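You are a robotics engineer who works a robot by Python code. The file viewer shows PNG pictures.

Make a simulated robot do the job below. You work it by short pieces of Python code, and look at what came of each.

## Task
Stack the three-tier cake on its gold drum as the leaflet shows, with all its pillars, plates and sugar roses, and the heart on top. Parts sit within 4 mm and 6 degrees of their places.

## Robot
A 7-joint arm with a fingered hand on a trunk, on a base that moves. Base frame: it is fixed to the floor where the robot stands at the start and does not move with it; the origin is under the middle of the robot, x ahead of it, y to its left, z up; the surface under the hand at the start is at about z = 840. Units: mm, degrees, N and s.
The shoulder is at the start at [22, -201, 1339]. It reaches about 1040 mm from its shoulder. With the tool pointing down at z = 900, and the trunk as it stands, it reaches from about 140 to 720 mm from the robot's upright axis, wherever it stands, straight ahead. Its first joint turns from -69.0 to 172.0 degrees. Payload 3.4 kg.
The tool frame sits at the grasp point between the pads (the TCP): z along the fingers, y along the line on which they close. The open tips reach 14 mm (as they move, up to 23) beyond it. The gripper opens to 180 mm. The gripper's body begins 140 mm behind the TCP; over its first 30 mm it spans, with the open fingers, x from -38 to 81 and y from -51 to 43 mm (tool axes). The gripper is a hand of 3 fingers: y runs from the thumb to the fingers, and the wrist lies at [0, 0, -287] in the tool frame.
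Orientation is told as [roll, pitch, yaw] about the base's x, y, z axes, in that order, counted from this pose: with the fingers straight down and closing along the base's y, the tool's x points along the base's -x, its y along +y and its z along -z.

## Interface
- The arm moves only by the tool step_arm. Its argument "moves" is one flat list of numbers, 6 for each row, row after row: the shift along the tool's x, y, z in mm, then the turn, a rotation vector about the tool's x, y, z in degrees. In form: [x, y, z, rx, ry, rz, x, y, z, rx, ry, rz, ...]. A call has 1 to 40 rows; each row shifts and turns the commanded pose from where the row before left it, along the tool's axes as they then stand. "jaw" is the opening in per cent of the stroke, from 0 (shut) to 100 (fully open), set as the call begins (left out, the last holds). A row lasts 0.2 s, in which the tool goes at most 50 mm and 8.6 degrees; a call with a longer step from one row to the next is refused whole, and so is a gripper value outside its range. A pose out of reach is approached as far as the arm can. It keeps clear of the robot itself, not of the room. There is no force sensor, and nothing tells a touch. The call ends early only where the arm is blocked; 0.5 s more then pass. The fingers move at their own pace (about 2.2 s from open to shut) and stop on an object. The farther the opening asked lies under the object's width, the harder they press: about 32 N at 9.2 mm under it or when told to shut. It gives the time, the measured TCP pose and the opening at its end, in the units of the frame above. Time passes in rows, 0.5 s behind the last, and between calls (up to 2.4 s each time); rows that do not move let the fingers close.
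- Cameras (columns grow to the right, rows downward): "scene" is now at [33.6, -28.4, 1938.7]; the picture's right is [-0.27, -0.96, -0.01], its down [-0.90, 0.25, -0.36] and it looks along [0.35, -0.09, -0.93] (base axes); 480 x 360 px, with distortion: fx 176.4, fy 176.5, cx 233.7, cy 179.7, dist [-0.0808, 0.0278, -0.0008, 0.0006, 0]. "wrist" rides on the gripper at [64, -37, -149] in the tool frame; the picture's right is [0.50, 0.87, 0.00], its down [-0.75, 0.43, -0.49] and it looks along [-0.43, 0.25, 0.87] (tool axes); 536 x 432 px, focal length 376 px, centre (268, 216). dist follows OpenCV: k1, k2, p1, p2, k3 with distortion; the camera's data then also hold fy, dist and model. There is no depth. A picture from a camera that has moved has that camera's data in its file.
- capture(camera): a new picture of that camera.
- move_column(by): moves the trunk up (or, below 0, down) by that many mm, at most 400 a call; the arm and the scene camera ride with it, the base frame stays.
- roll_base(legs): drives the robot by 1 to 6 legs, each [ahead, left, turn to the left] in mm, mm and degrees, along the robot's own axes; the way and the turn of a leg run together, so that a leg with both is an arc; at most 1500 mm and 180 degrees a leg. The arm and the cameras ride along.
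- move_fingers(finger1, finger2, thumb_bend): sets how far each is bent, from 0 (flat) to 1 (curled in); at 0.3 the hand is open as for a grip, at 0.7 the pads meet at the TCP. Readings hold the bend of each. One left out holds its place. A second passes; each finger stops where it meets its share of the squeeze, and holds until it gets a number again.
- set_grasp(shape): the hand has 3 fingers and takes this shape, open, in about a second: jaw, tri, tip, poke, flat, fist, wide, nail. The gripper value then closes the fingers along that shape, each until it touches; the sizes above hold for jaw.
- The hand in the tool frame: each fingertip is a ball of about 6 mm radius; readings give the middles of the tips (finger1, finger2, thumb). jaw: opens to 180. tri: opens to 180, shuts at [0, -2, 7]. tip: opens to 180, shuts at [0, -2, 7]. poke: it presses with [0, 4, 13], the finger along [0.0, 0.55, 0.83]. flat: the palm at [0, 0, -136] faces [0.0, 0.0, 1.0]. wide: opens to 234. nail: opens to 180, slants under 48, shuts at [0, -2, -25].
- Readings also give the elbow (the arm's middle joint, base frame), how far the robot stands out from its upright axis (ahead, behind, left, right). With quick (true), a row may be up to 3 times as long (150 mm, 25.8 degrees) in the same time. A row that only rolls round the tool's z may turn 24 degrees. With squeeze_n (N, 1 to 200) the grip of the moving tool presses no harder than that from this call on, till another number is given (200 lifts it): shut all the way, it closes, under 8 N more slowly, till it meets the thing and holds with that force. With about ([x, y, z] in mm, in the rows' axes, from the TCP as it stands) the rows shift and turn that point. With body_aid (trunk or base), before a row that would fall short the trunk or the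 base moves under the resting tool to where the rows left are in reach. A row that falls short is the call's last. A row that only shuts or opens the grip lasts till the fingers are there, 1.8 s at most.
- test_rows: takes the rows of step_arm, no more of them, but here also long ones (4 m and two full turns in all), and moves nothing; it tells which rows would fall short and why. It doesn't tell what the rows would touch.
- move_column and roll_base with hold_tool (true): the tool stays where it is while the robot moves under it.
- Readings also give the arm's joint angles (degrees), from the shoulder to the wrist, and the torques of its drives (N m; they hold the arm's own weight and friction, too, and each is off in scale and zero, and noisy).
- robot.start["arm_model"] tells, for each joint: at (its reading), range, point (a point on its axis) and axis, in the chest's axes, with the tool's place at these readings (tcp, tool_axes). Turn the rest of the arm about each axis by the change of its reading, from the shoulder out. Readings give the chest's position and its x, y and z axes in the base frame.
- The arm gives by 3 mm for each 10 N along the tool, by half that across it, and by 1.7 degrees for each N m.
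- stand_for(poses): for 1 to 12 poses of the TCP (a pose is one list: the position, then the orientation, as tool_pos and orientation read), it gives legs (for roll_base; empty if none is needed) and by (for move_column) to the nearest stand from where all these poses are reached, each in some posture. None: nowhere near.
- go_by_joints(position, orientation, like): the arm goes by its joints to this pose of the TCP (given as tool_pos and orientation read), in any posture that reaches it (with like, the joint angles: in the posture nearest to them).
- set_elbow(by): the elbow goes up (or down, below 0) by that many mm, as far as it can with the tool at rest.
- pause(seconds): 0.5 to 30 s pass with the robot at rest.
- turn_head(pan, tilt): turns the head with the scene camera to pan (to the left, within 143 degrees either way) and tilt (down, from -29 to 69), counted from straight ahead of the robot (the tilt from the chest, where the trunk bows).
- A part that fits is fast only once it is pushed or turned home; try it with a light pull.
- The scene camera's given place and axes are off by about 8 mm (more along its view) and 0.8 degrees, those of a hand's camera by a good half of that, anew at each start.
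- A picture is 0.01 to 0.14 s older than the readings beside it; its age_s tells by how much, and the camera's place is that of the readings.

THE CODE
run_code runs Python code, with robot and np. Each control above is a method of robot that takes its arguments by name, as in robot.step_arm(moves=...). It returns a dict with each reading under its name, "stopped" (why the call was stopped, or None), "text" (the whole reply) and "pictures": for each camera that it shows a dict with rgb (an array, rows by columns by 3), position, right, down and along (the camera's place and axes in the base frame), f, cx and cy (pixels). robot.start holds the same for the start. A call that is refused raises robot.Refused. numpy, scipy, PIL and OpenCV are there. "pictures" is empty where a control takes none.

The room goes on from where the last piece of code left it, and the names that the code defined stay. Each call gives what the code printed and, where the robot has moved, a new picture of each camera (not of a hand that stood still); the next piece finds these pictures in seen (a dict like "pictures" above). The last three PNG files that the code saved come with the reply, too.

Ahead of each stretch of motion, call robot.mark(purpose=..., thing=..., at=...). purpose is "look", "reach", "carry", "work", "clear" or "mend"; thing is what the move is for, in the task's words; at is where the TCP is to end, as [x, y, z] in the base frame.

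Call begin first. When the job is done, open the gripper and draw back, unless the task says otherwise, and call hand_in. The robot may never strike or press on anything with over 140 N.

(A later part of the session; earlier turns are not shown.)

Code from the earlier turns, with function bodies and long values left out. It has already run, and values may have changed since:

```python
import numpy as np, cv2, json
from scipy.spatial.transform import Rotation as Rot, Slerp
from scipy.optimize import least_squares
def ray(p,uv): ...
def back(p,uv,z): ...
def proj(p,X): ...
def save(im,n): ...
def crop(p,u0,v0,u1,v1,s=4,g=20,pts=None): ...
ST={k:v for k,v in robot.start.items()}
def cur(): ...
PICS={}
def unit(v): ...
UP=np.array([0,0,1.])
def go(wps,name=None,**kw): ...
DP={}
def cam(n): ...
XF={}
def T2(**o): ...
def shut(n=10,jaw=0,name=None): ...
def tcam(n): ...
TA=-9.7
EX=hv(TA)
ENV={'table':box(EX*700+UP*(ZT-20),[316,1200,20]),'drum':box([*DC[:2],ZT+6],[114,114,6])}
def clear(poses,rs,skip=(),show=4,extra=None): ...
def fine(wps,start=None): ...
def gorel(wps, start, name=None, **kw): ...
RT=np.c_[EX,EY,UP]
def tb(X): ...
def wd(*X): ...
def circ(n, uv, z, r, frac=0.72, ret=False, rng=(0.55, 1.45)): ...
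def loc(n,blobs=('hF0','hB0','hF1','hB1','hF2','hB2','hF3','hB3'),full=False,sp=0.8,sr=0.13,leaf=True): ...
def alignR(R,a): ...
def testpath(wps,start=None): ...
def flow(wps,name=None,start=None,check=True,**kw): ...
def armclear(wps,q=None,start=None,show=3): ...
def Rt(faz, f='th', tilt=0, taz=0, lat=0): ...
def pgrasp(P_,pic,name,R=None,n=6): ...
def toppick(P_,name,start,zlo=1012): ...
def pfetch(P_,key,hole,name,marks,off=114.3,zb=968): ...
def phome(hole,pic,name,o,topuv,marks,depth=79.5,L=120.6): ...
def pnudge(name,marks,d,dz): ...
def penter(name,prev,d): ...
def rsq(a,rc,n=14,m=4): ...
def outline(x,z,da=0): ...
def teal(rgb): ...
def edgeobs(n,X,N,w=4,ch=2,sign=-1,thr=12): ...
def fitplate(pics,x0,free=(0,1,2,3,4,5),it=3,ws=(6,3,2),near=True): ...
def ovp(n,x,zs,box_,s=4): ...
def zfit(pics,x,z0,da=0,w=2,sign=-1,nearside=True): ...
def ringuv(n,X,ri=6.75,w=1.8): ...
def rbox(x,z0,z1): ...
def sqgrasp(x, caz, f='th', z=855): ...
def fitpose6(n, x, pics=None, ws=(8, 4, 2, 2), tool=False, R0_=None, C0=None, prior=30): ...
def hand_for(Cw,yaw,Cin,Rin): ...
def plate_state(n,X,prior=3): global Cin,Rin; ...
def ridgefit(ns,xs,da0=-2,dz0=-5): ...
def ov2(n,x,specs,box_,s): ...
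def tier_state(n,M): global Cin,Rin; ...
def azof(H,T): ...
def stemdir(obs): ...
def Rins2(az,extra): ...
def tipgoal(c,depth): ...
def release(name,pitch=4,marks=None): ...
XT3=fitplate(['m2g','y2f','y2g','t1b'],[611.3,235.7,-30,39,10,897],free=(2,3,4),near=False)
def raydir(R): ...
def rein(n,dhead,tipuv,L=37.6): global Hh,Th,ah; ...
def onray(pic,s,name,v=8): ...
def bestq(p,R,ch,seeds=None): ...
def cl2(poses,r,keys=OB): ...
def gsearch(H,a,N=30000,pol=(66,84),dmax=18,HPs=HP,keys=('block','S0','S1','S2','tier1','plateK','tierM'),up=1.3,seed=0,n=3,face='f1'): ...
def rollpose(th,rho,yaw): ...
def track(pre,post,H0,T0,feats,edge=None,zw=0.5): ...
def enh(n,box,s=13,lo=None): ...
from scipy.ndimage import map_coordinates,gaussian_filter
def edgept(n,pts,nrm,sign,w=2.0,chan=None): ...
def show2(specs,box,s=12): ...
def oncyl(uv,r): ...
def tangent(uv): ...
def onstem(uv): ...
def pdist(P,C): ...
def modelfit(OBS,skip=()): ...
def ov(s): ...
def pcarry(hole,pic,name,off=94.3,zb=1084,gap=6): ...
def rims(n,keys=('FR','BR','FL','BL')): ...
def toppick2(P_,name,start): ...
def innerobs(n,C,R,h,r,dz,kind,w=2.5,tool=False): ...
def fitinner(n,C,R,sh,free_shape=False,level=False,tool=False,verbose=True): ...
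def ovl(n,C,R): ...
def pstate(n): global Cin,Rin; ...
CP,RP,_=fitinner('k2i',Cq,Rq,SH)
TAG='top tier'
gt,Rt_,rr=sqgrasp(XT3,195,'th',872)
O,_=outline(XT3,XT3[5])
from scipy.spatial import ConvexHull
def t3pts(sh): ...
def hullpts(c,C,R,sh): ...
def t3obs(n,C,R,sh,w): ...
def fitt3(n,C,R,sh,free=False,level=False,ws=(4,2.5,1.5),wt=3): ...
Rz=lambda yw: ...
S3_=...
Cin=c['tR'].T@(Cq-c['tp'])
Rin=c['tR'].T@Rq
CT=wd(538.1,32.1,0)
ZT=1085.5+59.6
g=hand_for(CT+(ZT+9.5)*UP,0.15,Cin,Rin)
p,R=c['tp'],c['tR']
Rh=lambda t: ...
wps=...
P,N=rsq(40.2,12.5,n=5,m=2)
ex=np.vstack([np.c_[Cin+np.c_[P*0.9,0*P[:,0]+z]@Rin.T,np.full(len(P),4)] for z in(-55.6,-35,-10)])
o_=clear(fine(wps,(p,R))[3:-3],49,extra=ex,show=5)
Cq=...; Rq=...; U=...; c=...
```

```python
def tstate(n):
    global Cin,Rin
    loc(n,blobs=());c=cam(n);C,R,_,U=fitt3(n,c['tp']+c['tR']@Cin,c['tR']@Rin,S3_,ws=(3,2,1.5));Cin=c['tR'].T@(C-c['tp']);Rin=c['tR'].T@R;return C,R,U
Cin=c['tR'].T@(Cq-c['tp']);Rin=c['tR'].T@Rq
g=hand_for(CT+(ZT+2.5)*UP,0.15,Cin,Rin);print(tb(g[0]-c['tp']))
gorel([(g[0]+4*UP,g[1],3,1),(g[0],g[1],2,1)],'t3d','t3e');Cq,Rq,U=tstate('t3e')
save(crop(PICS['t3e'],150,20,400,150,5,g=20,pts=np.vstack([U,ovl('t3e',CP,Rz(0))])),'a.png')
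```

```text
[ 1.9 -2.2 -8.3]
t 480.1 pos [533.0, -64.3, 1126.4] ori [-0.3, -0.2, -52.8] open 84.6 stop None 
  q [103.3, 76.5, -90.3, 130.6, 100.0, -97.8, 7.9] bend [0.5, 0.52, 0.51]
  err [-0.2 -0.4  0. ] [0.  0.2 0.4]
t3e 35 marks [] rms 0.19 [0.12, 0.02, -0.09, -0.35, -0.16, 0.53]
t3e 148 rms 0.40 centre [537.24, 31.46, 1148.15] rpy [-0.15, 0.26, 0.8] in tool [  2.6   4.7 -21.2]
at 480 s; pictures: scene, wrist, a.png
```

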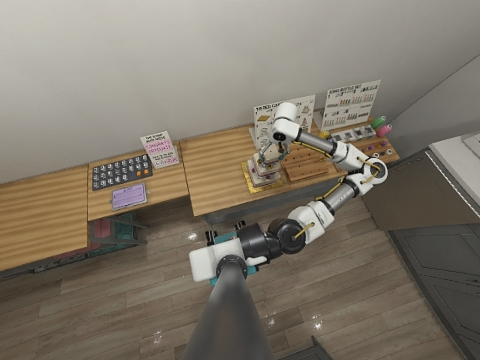

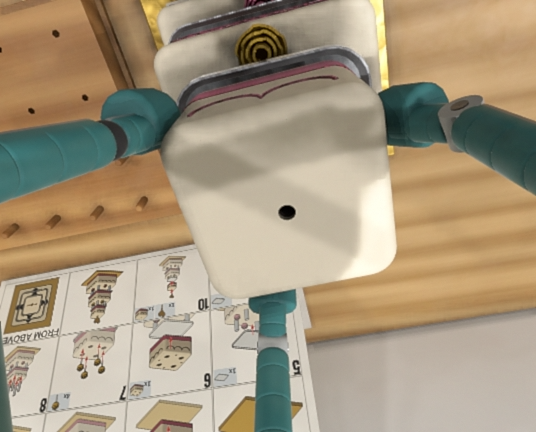

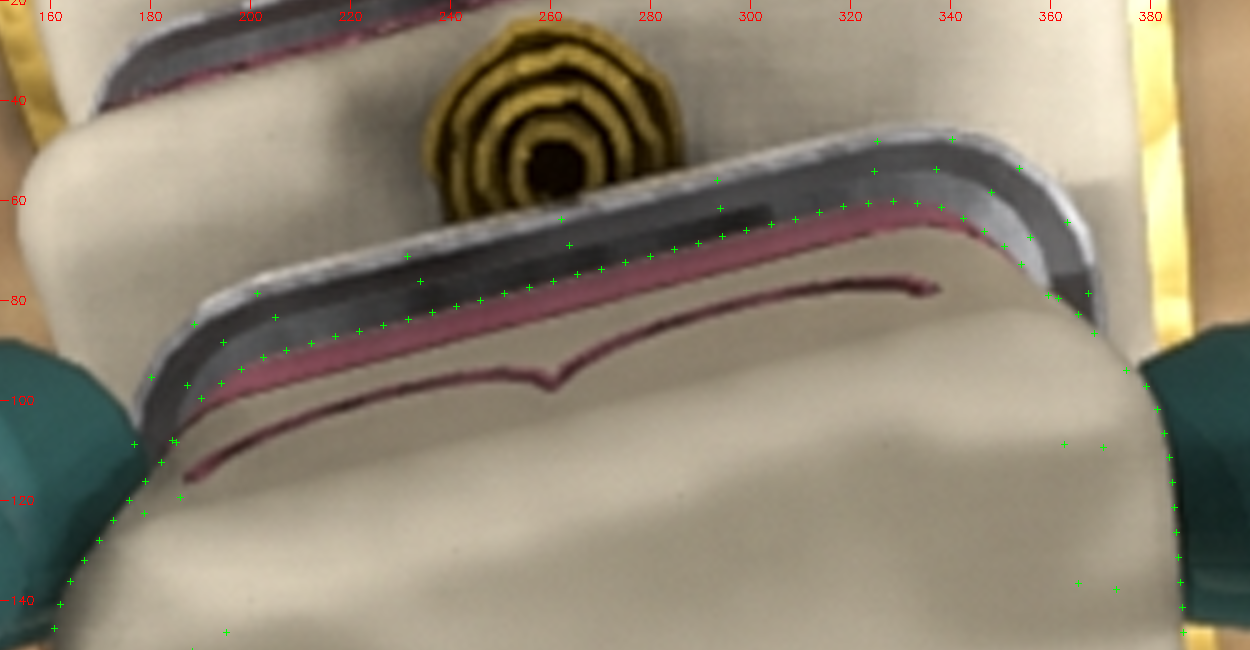

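```python
c=cam('t3e');g=hand_for(CT+(ZT-0.9)*UP,0.25,Cin,Rin);print(tb(g[0]-c['tp']))
gorel([(g[0]+3*UP,g[1],2,1),(g[0],g[1],1.2,1)],'t3e','t3f');Cq,Rq,U=tstate('t3f');print(ST['fingertips'])
```

```text
[ 0.9  0.7 -4. ]
t 481.1 pos [533.3, -64.8, 1123.0] ori [0.2, -0.4, -53.4] open 84.6 stop None 
  q [102.9, 76.6, -90.4, 130.9, 99.3, -97.2, 8.5] bend [0.51, 0.52, 0.5]
  err [-0.4 -0.9  0. ] [-0.1 -0.3  0. ]
t3f 35 marks [] rms 0.21 [-0.06, 0.06, 0.04, -0.18, 0.8, 1.01]
t3f 148 rms 0.39 centre [537.81, 31.42, 1145.69] rpy [-0.01, 0.24, -0.21] in tool [  2.    4.5 -21.7] 
[[42.7, 25.5, 6.9], [-39.3, 23.6, 6.2], [0.1, -49.3, 6.4]]
at 481 s; pictures: scene, wrist
```

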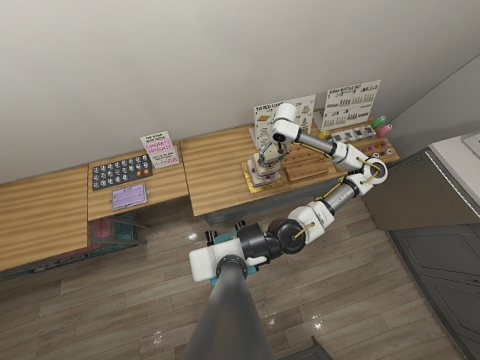

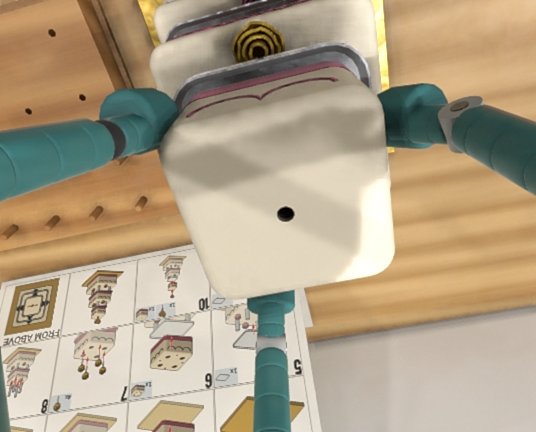

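```python
p,R=cur();robot.mark(purpose='clear',thing=TAG,at=(p+60*UP).round(1).tolist())
go([(p,R,1,1),(p+0.3*UP,R,1,1),(p+1*UP,R,2,1),(p+3*UP,R,3,1),(p+60*UP,R,16,3)],'t3g',jaw=48);loc('t3g',blobs=())
C3,R3,_,U=fitt3('t3g',Cq,Rz(-0.2),S3_,level=True);c=cam('t3g')
save(crop(PICS['t3g'],130,10,420,270,4,g=20,pts=np.vstack([U,proj(c,C3)])),'a.png')
```

```text
t 484.3 pos [535.1, -65.5, 1180.7] ori [0.0, -0.5, -53.3] open 111.8 stop None 
  q [112.6, 74.4, -90.7, 127.5, 106.9, -102.9, 8.5] bend [0.45, 0.45, 0.45]
  err [ 1.8 -0.7 -2.3] [-0.2  0.1  0.1]
t3g 52 marks [] rms 0.18 [0.08, 0.06, 0.01, -0.04, 0.51, 1.7]
t3g 100 rms 0.40 centre [538.26, 31.22, 1145.92] rpy [0.0, 0.0, 0.05] in tool [ 3.9  3.6 36.5]
at 484 s; pictures: scene, wrist, a.png
```

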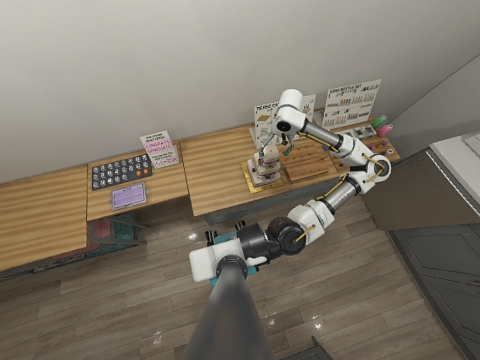

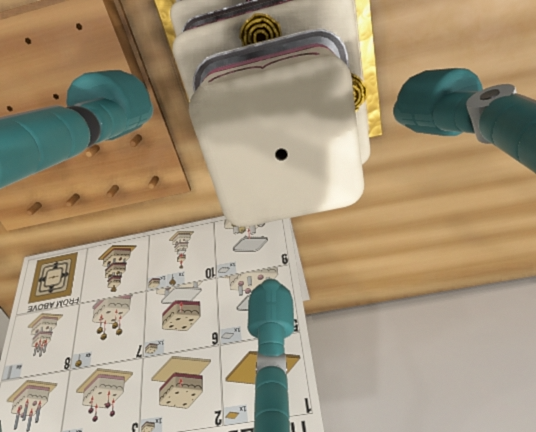

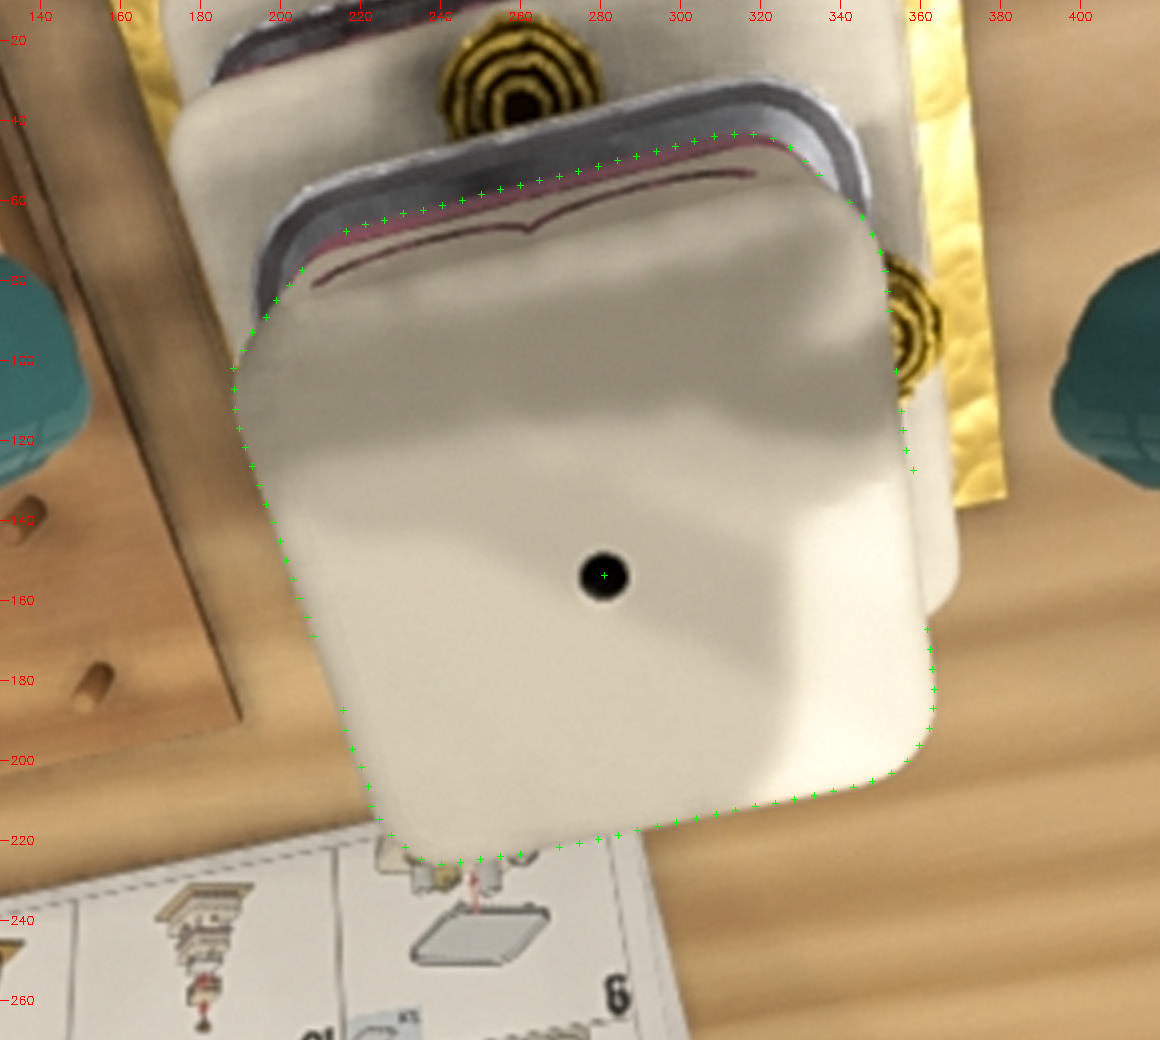

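```python
ENV['tierT']=rbox([538.2,31.3,0,40.2,12.5],1086,1146)
Hc=(XF['hball']+XF['hnotch'])/2;print(tb(XF['hball']),tb(XF['hnotch']),[k for k in XF if k[0]=='h'])
L=[]
for n,p in PICS.items():
    if 'tp' not in p or p['rgb'].shape[0]!=432: continue
    c=cam(n);d=(Hc-c['position'])@c['along']
    if d<50: continue
    u=proj(c,Hc)
    if 10<u[0]<526 and 10<u[1]<422: L.append((round(d),n,u.round()))
L.sort(key=lambda x:x[0]);print([(a,b) for a,b,_ in L][:30])
ims=[]
for d,n,u in L[:12]:
    r=int(45*376/d*1.1);c=cam(n)
    im=crop(PICS[n],u[0]-r,u[1]-r,u[0]+r,u[1]+r,180/r,g=0,pts=[proj(c,XF['hball']),proj(c,XF['hnotch'])])
    im=cv2.resize(im,(360,360));cv2.putText(im,n,(5,15),0,0.5,(255,0,0),1);ims.append(im)
while len(ims)%4: ims.append(np.zeros_like(ims[0]))
save(np.vstack([np.hstack(ims[i:i+4]) for i in range(0,len(ims),4)]),'a.png')
save(np.hstack([cv2.rotate(crop(PICS['s2a'],180,250,400,400,4,g=0),cv2.ROTATE_180),cv2.resize(cv2.rotate(crop(PICS['s3a'],330,200,480,350,4,g=0),cv2.ROTATE_180),(600,600))]),'b.png')
```

```text
[ 508.4 -385.5  878.9] [ 508.9 -384.6  926.7] ['hF0', 'hB0', 'hF1', 'hB1', 'hB2', 'hF2', 'hF3', 'hB3', 'hball', 'hnotch']
[(181, 's3b'), (181, 's3c'), (198, 'q2c'), (199, 'q2b'), (210, 's2a'), (222, 's3a'), (239, 'y4c'), (240, 'y4d'), (240, 'y4e'), (247, 'q2d'), (261, 'q2g'), (275, 'q2a'), (276, 'y4b'), (285, 'q2e'), (285, 'q2f'), (396, 'r1'), (444, 'y4a'), (464, 's3h'), (467, 'w0'), (499, 's3i'), (516, 's3g'), (526, 's3e'), (530, 's3d')]
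at 484 s; pictures: a.png, b.png
```

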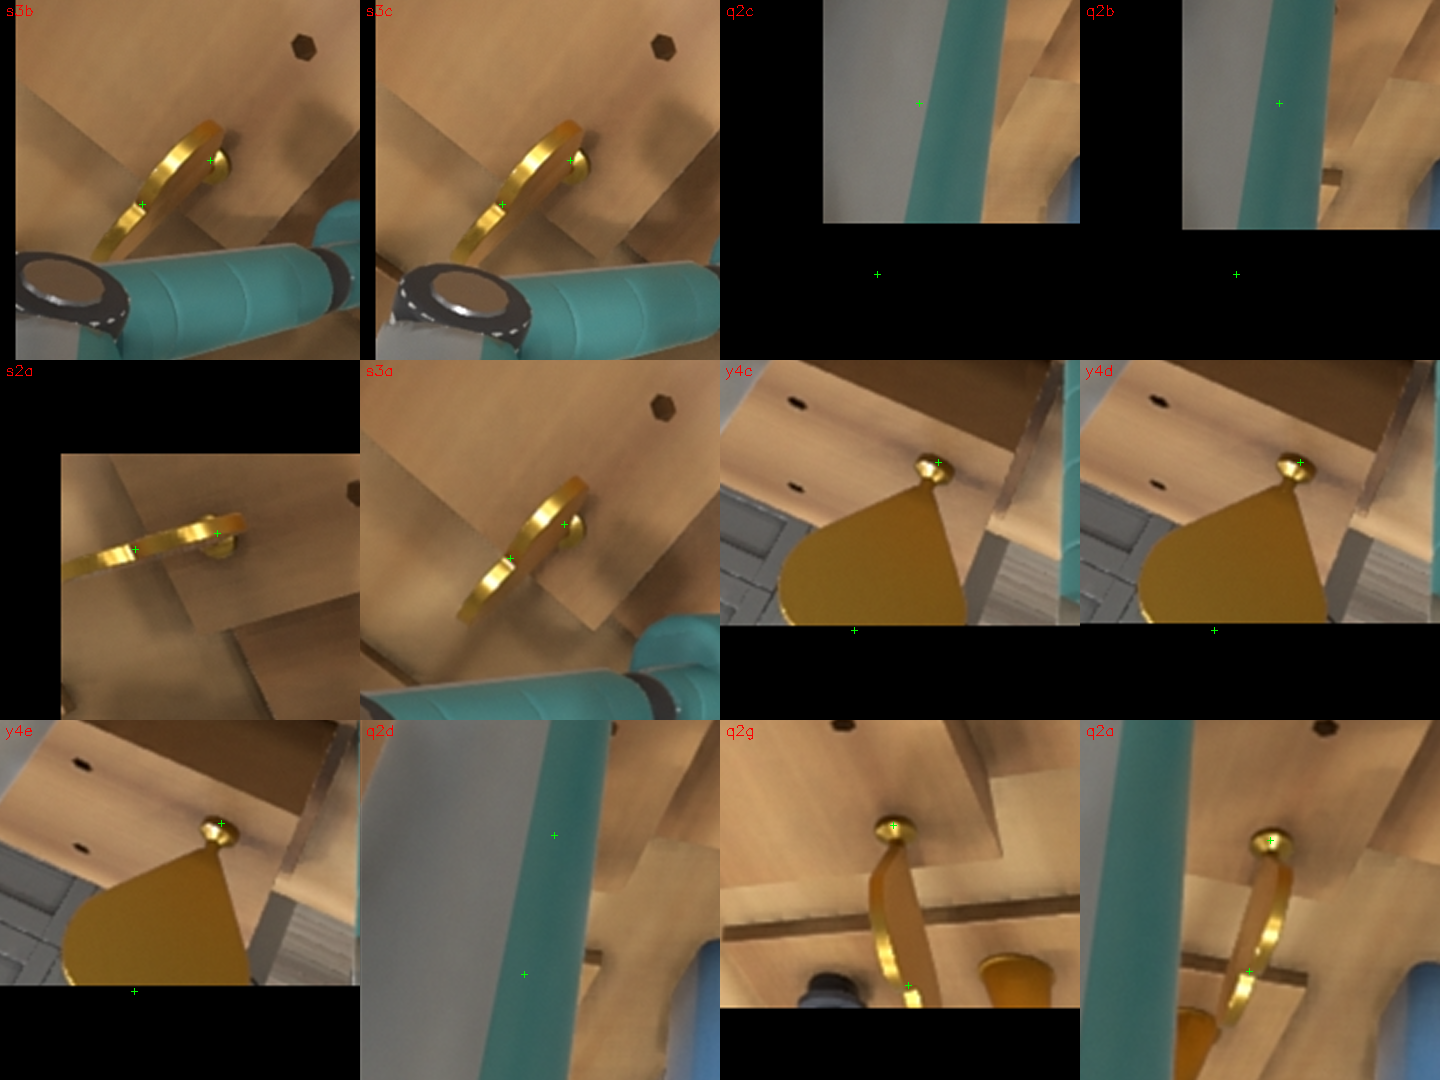

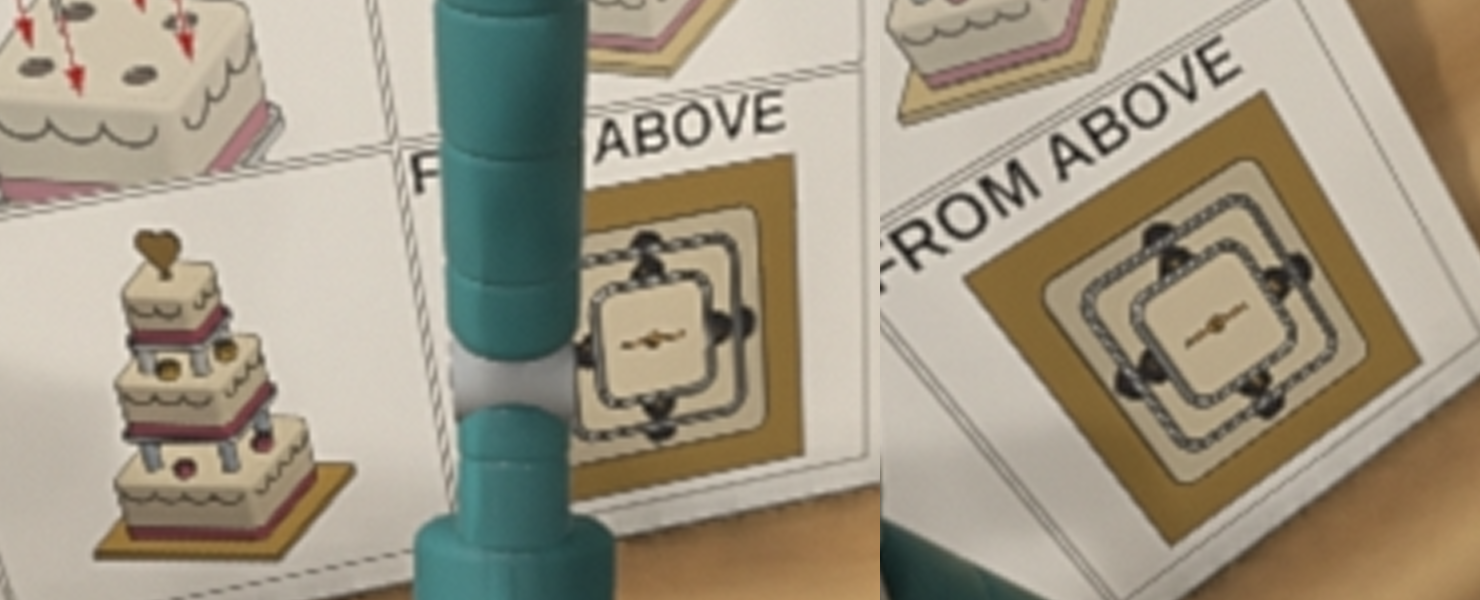

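```python
ims=[]
for n in('s3b','s3a','s2a','y4b','q2a','y4a'):
    c=cam(n);u=proj(c,Hc).round().astype(int);d=(Hc-c['position'])@c['along'];r=int(42*376/d)
    im=crop(PICS[n],u[0]-r,u[1]-r,u[0]+r,u[1]+r,520/(2*r),g=10 if r<70 else 20);im=cv2.resize(im,(520,520));cv2.putText(im,n,(60,510),0,0.6,(255,0,0),1);ims.append(im)
save(np.vstack([np.hstack(ims[:3]),np.hstack(ims[3:])]),'a.png')
```

```text
at 484 s; pictures: a.png
```

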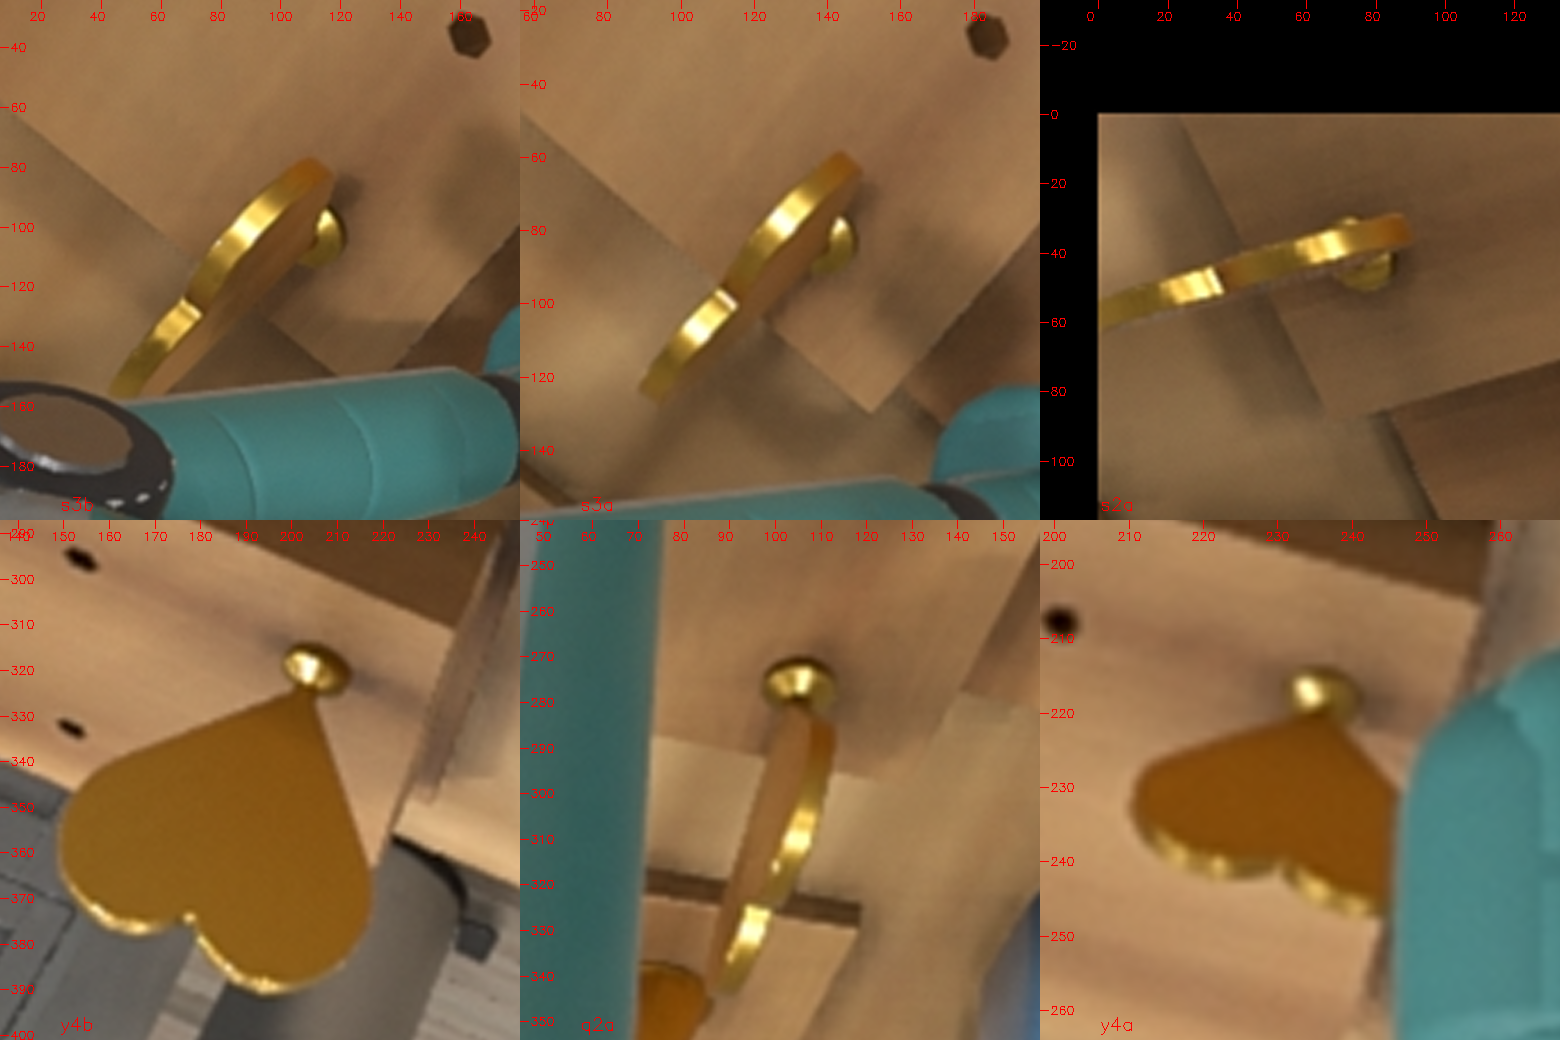

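```python
No,e=T2(s3b=(70.7,126.7),s3a=(112.3,98.7),s2a=(34.7,48),y4b=(177.6,374.3),y4a=(230.5,241.7));print('notch',tb(No),e)
Co,e=T2(s3b=(111,102),s3a=(138.5,84),s2a=(74.5,40.5),y4b=(205.3,319.7),q2a=(105.2,275.7),y4a=(236.2,217.4));print('collar',tb(Co),e)
def onplane(n,uv,X0):
    c=cam(n);v=ray(c,uv)[0];return c['position']+v*(((X0-c['position'])@EX)/(v@EX))
for uv in[(203,325.5),(157,340.7),(148.7,357),(152,368),(165,377),(177.6,373.3),(195,389.7),(210,385.5),(217.7,371),(216,361)]: print(uv,tb(onplane('y4b',uv,No+2*EX)).round(1))
for n,a,b in(('s3a',(146,61),(92,125.5)),('s2a',(89.5,32.7),(2,56.5))):
    A=back(cam(n),a,917);B=back(cam(n),b,922 if n=='s2a' else 917);print(n,tb(A),tb(B),azof(B,A)-TA)
c=cam('s3a');print('thick',np.linalg.norm(back(c,(109.5,96.3),926.5)-back(c,(115.2,101.2),926.5)))
```

```text
notch [ 509.2 -385.8  927.2] 1.1
collar [ 509.6 -385.7  880.6] 1.2
(203, 325.5) [ 511.2 -386.1  887.7]
(157, 340.7) [ 511.2 -361.6  912.5]
(148.7, 357) [ 511.2 -362.5  925.2]
(152, 368) [ 511.2 -368.3  931. ]
(165, 377) [ 511.2 -379.   932.9]
(177.6, 373.3) [ 511.2 -385.5  927.5]
(195, 389.7) [ 511.2 -400.9  932.7]
(210, 385.5) [ 511.2 -409.   926.3]
(217.7, 371) [ 511.2 -409.9  915.1]
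(216, 361) [ 511.2 -406.   909. ]
s3a [ 509.4 -360.7  917. ] [ 508.3 -411.5  917. ] 88.75920913085065
s2a [ 509.5 -359.8  917. ] [ 508.5 -406.9  922. ] 88.83902612630393
thick 3.605624266335287
at 484 s; pictures: none, as the robot has not moved
```

```python
TAG='gold heart';Rh_=Rt(178.8,'th');HC=wd(509.2,-385.8,917);gh=HC+7.3*UP+2.6*Rh_[:,1];pre=gh+42*UP
c=cam('t3g');R=c['tR'];Rh=lambda t:Rot.from_rotvec(t*Rot.from_matrix(Rh_@R.T).as_rotvec()).as_matrix()@R
wps=[(wd(533,-10,1190),Rh(0.15),40,7),(wd(525,-130,1182),Rh(0.55),45,7),(wd(515,-300,1090),Rh_,45,7),(pre+wd(0,12,40),Rh_,45,7),(pre,Rh_,22,6)]
o_=clear(fine(wps)[:22],62,show=3);o2=clear(fine(wps),24,show=3);armclear(wps);testpath(wps)
if o_[0][0]>15 and o2[0][0]>15:
    robot.mark(purpose='reach',thing=TAG,at=gh.round(1).tolist())
    r=flow(wps,'h1a',start='t3g',jaw=14)
    if r:
        loc('h1a');c=cam('h1a');print(ST['fingertips'],tb(c['tp']-pre))
        save(crop(PICS['h1a'],190,80,350,220,6,g=10,pts=[proj(c,No),proj(c,Co)]),'a.png')
```

```text
clear [(23.6, 'tierT', 'f1ball', 0), (79.3, 'plateS', 'f1ball', 0), (86.7, 'sFL', 'f1ball', 0)] of 22
  clear [(21.5, 'heart', 'f2ball', 65), (23.1, 'tierT', 'f1ball', 0), (67.7, 'blue', 'f2mid', 65)] of 66
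  arm [(209.3, 'heart', 5, 27), (216.3, 'tierT', 5, 0), (221.7, 'blue', 5, 27)] q [  96.   85. -109.   72.   95.  -77.  -12.] ikerr 0.0
['every row is in reach', 'fingertips at the last pose, as now bent (base frame): [[478.0, -417.0, 958.0], [457.0, -523.0, 958.0], [376.0, -452.0, 958.0]]']
t 487.5 pos [437.0, -466.0, 963.0] ori [0.2, 0.3, -101.2] open 32.9 stop None 
  q [86.0, 86.7, -98.2, 75.1, 92.9, -77.5, -10.2] bend [0.63, 0.63, 0.63]
  rows 13 err [-2.5  0.6 -3.3] [ 0.3 -0.3 -0.3] elbow [147.1, -240.0, 1332.8]
h1a 1 marks ['hB3'] rms 0.05 [-0.01, 0.02, 0.01, -0.4, -0.21, -0.04]
[[19.6, 11.4, 6.2], [-18.9, 11.4, 7.0], [0.2, -22.8, 6.9]] [-2.9 -0.1 -3.3]
at 487 s; pictures: scene, wrist, a.png
```

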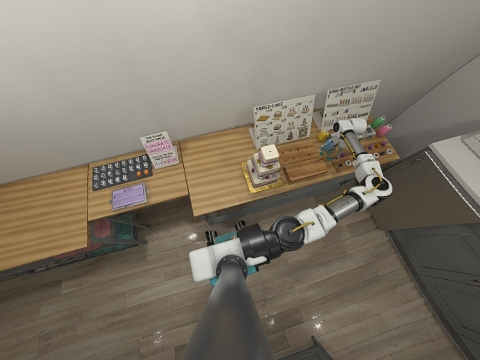

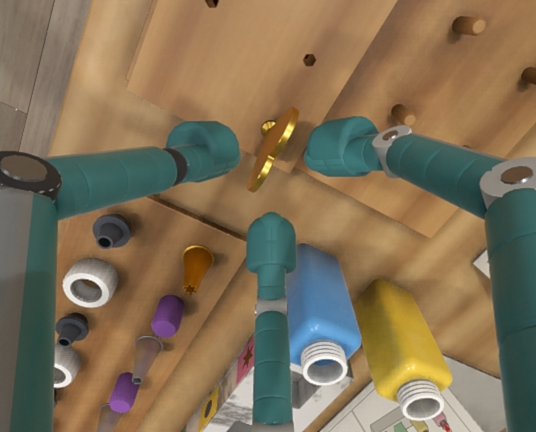

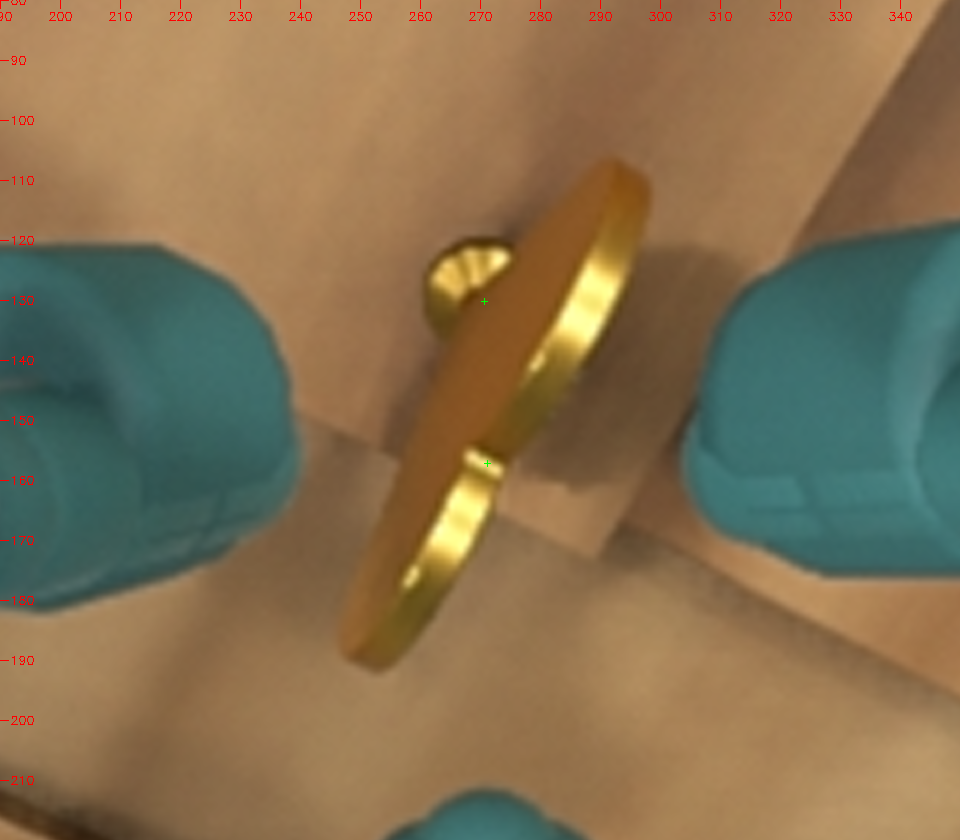

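```python
gorel([(gh+26*UP,Rh_,12,3),(gh+8*UP,Rh_,10,3),(gh,Rh_,6,3)],'h1a','h1b');loc('h1b');c=cam('h1b');print(tb(c['tp']-gh),c['tR'].T@(No-c['tp']))
save(crop(PICS['h1b'],190,90,350,240,6,g=10,pts=[proj(c,No),proj(c,Co)]),'a.png')
```

```text
t 489.0 pos [439.9, -466.3, 924.8] ori [-0.2, 0.1, -100.9] open 32.9 stop None 
  q [81.8, 84.3, -99.7, 72.6, 94.4, -72.5, -11.0] bend [0.63, 0.63, 0.63]
  err [0.4 0.3 0.5] [0.1 0.2 0. ]
h1b 1 marks ['hB3'] rms 0.02 [0.01, 0.01, 0.01, -0.52, 0.45, -0.12]
[-0.2  0.7  0.4] [-0.6 -2.4 -2.6]
at 489 s; pictures: scene, wrist, a.png
```

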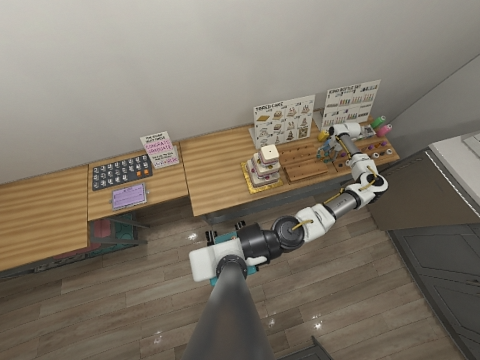

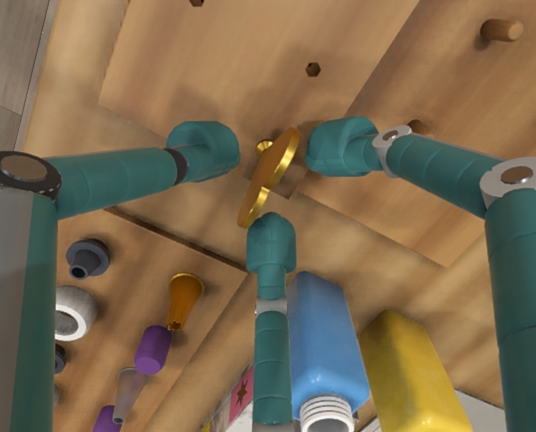

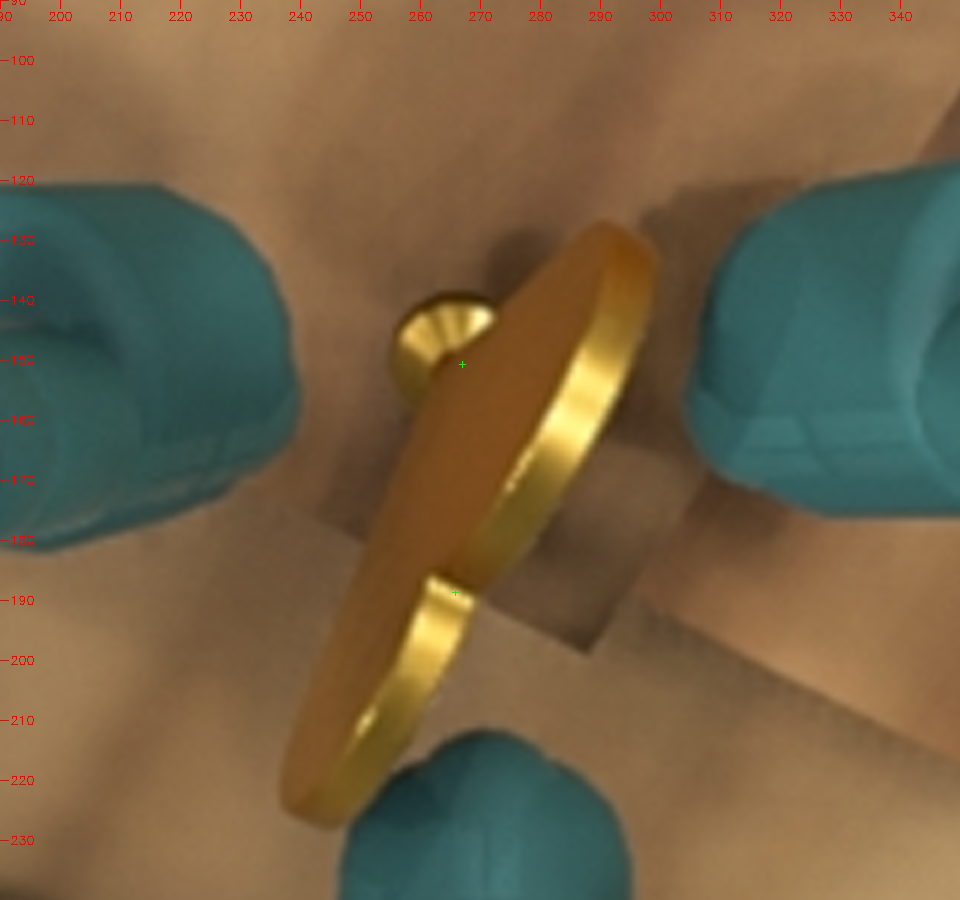

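```python
shut(8,0,'h1c');DP['h1c']=DP['h1b']+np.r_[0,0,0,PICS['h1b']['tp']-PICS['h1c']['tp']]
save(np.hstack([crop(PICS[n],220,110,330,240,6,g=10) for n in('h1b','h1c')]),'a.png')
```

```text
t 490.7 pos [440.0, -466.3, 924.8] ori [-0.2, 0.1, -100.9] open 4.3 stop None 
  q [81.8, 84.4, -99.7, 72.6, 94.4, -72.4, -11.0] bend [0.7, 0.7, 0.69]
  tips [[5.5, 4.8, 6.9], [-5.1, 5.2, 6.7], [0.5, -8.8, 6.4]]
at 491 s; pictures: scene, wrist, a.png
```

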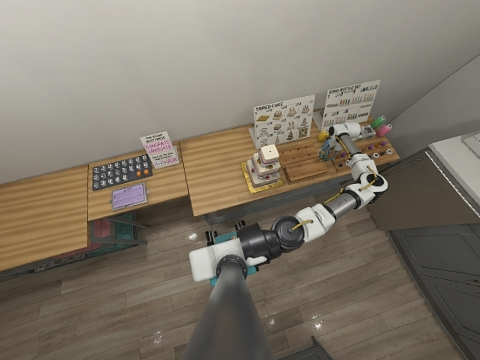

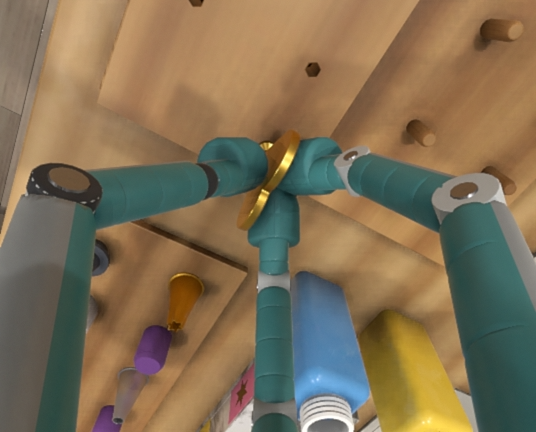

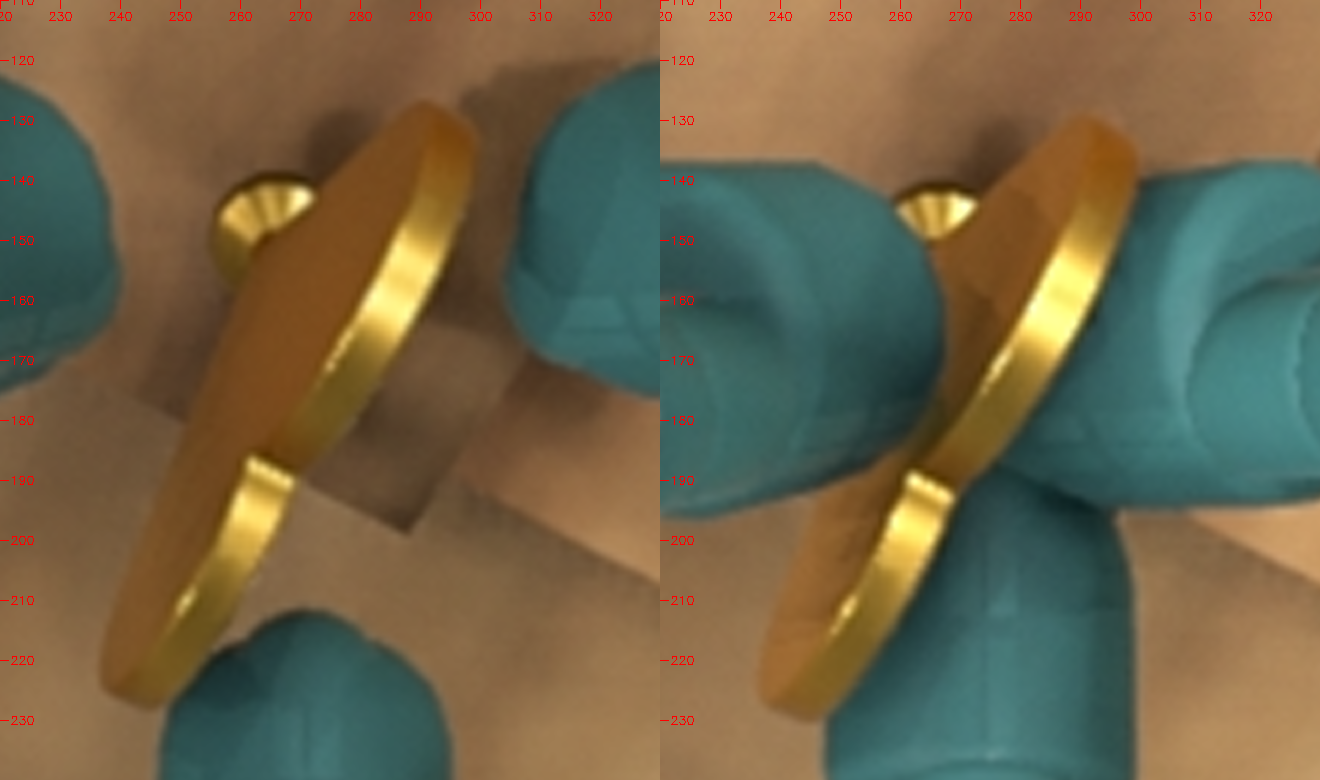

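```python
ENV.pop('heart',None);p,R=cur()
robot.mark(purpose='carry',thing=TAG,at=wd(540.8,31.3,1190).round(1).tolist())
go([(p+10*UP,R,5,2),(p+48*UP,R,10,2)],'h1d');loc('h1d');print(ST['fingertips'])
save(np.hstack([crop(PICS[n],230,100,320,240,7,g=10) for n in('h1c','h1d')]),'a.png')
```

```text
t 492.6 pos [439.8, -464.7, 973.0] ori [-0.2, 0.1, -100.9] open 4.2 stop None 
  q [85.1, 86.5, -95.7, 75.4, 92.1, -79.4, -10.0] bend [0.7, 0.7, 0.69]
  err [-0.2  1.6  0.2] [ 0.  0. -0.]
h1d 1 marks ['hB3'] rms 0.05 [-0.01, 0.01, 0.0, -0.15, -0.33, 0.01]
[[4.2, 2.9, 7.0], [-5.5, 4.4, 7.0], [0.5, -8.8, 6.4]]
at 493 s; pictures: scene, wrist, a.png
```

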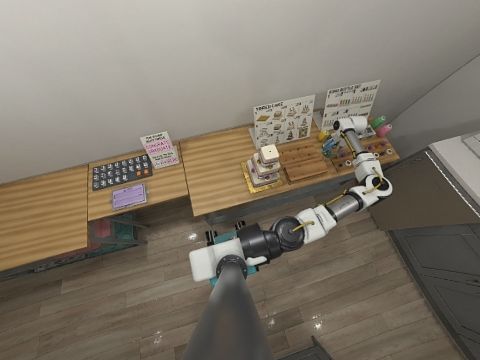

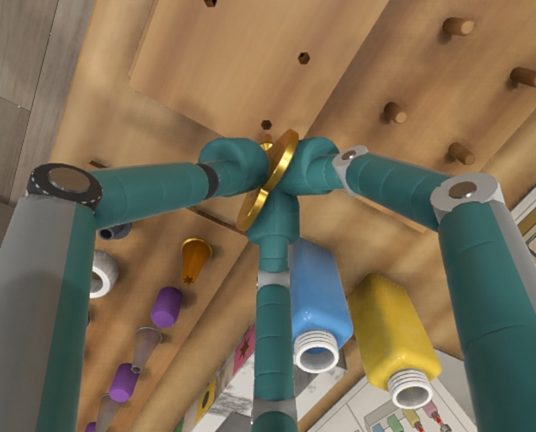

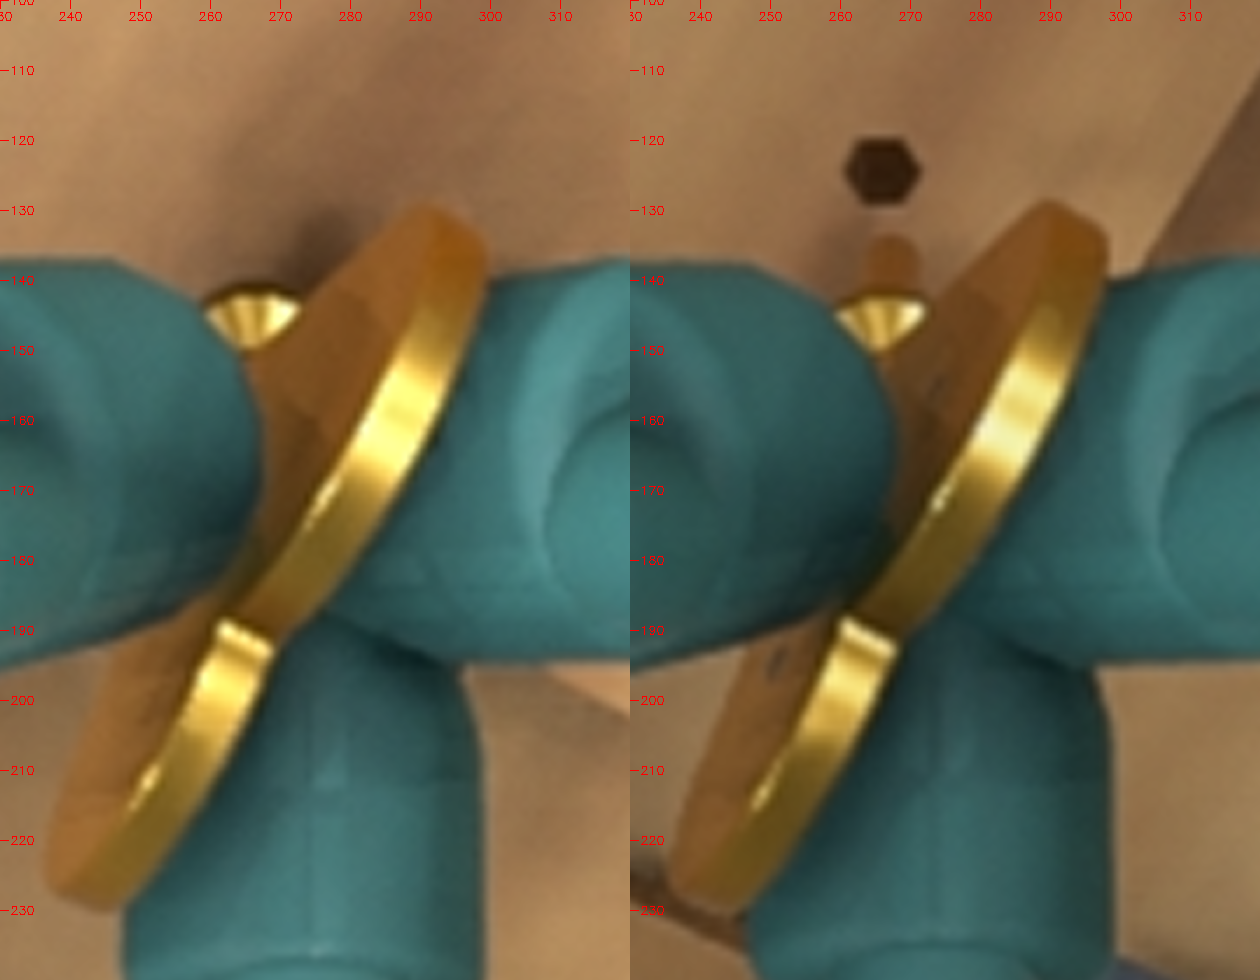

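```python
cb=cam('h1b');ct=tcam('h1d');tl=lambda X:cb['tR'].T@(X-cb['tp'])
pre_uv={'notch':((265.3,187.3),927.2),'near':((294.7,129),916),'far':((241,226),921),'collar':((265,138.6),879.3),'g1':((276,169),933.5),'g2':((250.8,210.5),933.5)}
post_uv={'notch':(264,190.2),'near':(294.2,130.7),'far':(240,228.5),'collar':(265.7,141.3),'g1':(274.2,171),'g2':(248.9,213.5)}
PX=np.array([tl(back(cb,np.array(u,float),z)) for u,z in pre_uv.values()]);ax0=tl(back(cb,np.array([265.3,187.3]),927.2));col0=tl(back(cb,np.array([265,138.6+10.6]),879.3));print(ax0,col0,PX[3])
def hfit(post,n):
    ct=tcam(n);U=np.array(list(post.values()));cn=np.array([0,-2.5,7.])
    s=least_squares(lambda x:np.r_[((proj(ct,cn+x[:3]+(PX-cn)@Rot.from_rotvec(np.radians(x[3:])).as_matrix().T)-U)/0.5).ravel(),x[:3]/[0.7,0.7,2],x[3:]/2],np.zeros(6));Rr_=Rot.from_rotvec(np.radians(s.x[3:])).as_matrix()
    f=lambda X:cn+s.x[:3]+Rr_@(X-cn);print(s.x.round(2),s.fun[:-6].std());return f(ax0),f(col0),Rr_
Nh,Ch,Rd_=hfit(post_uv,'h1d');ah=unit(Ch-Nh);print(Nh,Ch,ah,np.degrees(np.arccos(ah[2])))
for L in(20,24,28,32): print(L,Ch+L*ah,proj(ct,Ch+L*ah))
save(crop(PICS['h1d'],250,115,285,155,20,g=5),'a.png')
c=cam('t3g');hole=C3*[1,1,0]+1145.8*UP
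```

```text
[-0.2 -2.9 -2.5] [-0.9 -2.9 45.4] [ 4.  -5.8 45.4]
[-0.3 -0.2 -2.2 -1.3  0.  -0.2] 0.4733555803398267
[-0.6 -3.3 -4.7] [-1.2 -2.3 43.2] [-0.  0.  1.] 1.5250306639143505
20 [-1.5 -1.8 63.2] [266.3 140.3]
24 [-1.6 -1.7 67.2] [266.4 138.3]
28 [-1.6 -1.6 71.2] [266.5 136.3]
32 [-1.7 -1.5 75.2] [266.6 134.4]
at 493 s; pictures: a.png
```

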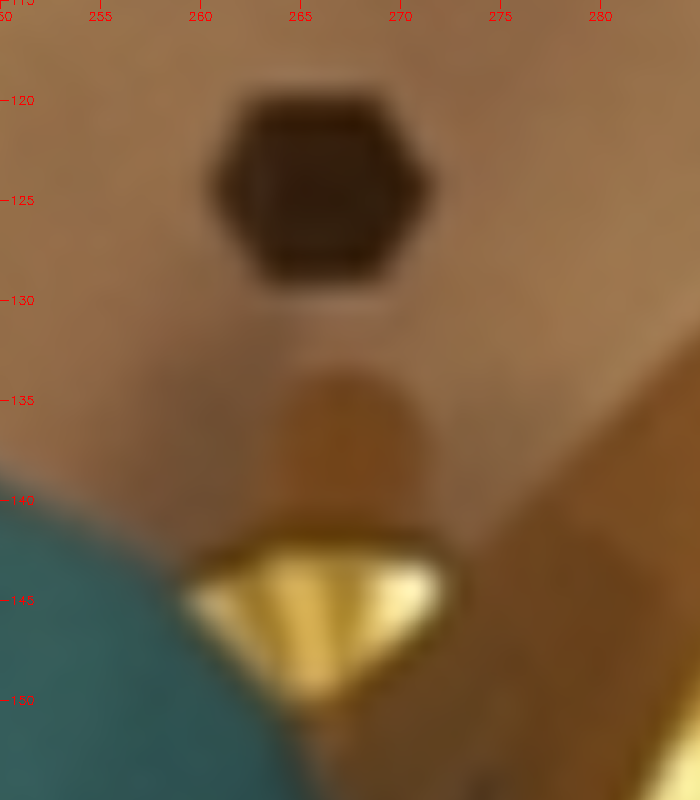

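```python
Ps=back(ct,np.array([267.3,137.5]),68.3);ah=unit(Ps-Nh);Th=Ps+4.5*ah;print(Ps,ah)
Rg=alignR(Rt(180.3,'th'),ah);goal=(hole+8.5*UP-Rg@Th,Rg);p,R=cur();print(tb(goal[0]))
wps=[(wd(513,-372,1030),R,35,4),(wd(520,-270,1150),Rg,45,4),(wd(531,-110,1232),Rg,45,4),(goal[0]+wd(-1,-14,9),Rg,35,4),(goal[0],Rg,8,4)]
ex=np.array([[*(Th-s*ah),3] for s in(3,15,28)]+[[x,-3,8,8] for x in(-17,17)])
o_=clear(fine(wps)[:-2],9,extra=ex,show=3);armclear(wps);ok=testpath(wps)
if ok and o_[0][0]>9:
    flow(wps,'h1e');loc('h1e',blobs=());c=cam('h1e');print(ST['fingertips'],tb(c['tp']-goal[0]))
    save(np.hstack([crop(PICS[n],230,100,320,240,7,g=10,pts=pp) for n,pp in(('h1d',None),('h1e',[proj(c,hole)]))]),'a.png')
```

```text
[-1.2 -1.3 68.3] [-0.  0.  1.]
[ 541.5   31.9 1227. ]
  clear [(14.3, 'tierT', 'held', 68), (28.3, 'block', 'held', 0), (60.7, 'rackbase', 'held', 0)] of 69
  arm [(246.7, 'blue', 5, 0), (258.0, 'tierT', 5, 28), (275.9, 'yellow', 5, 0)] q [ 102.   71.  -74.  122.  110. -112.   55.] ikerr 0.0
['every row is in reach', 'fingertips at the last pose, as now bent (base frame): [[542.0, -55.0, 1219.0], [541.0, -65.0, 1220.0], [529.0, -57.0, 1219.0]]']
t 496.3 pos [538.0, -57.8, 1225.7] ori [-1.7, 0.2, -99.5] open 4.0 stop None 
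  q [107.8, 70.7, -79.3, 122.7, 111.7, -110.1, 56.4] bend [0.7, 0.7, 0.69]
  rows 16 err [-1.1  2.  -1.3] [-0.3  0.2 -0.1] elbow [246.6, -225.7, 1388.9]
h1e 38 marks [] rms 0.19 [-0.01, -0.06, 0.04, 0.54, -0.22, 1.65]
[[4.5, 3.3, 6.3], [-4.8, 3.2, 5.4], [0.5, -8.8, 6.4]] [-0.9  1.7  0.3]
at 496 s; pictures: scene, wrist, a.png
```

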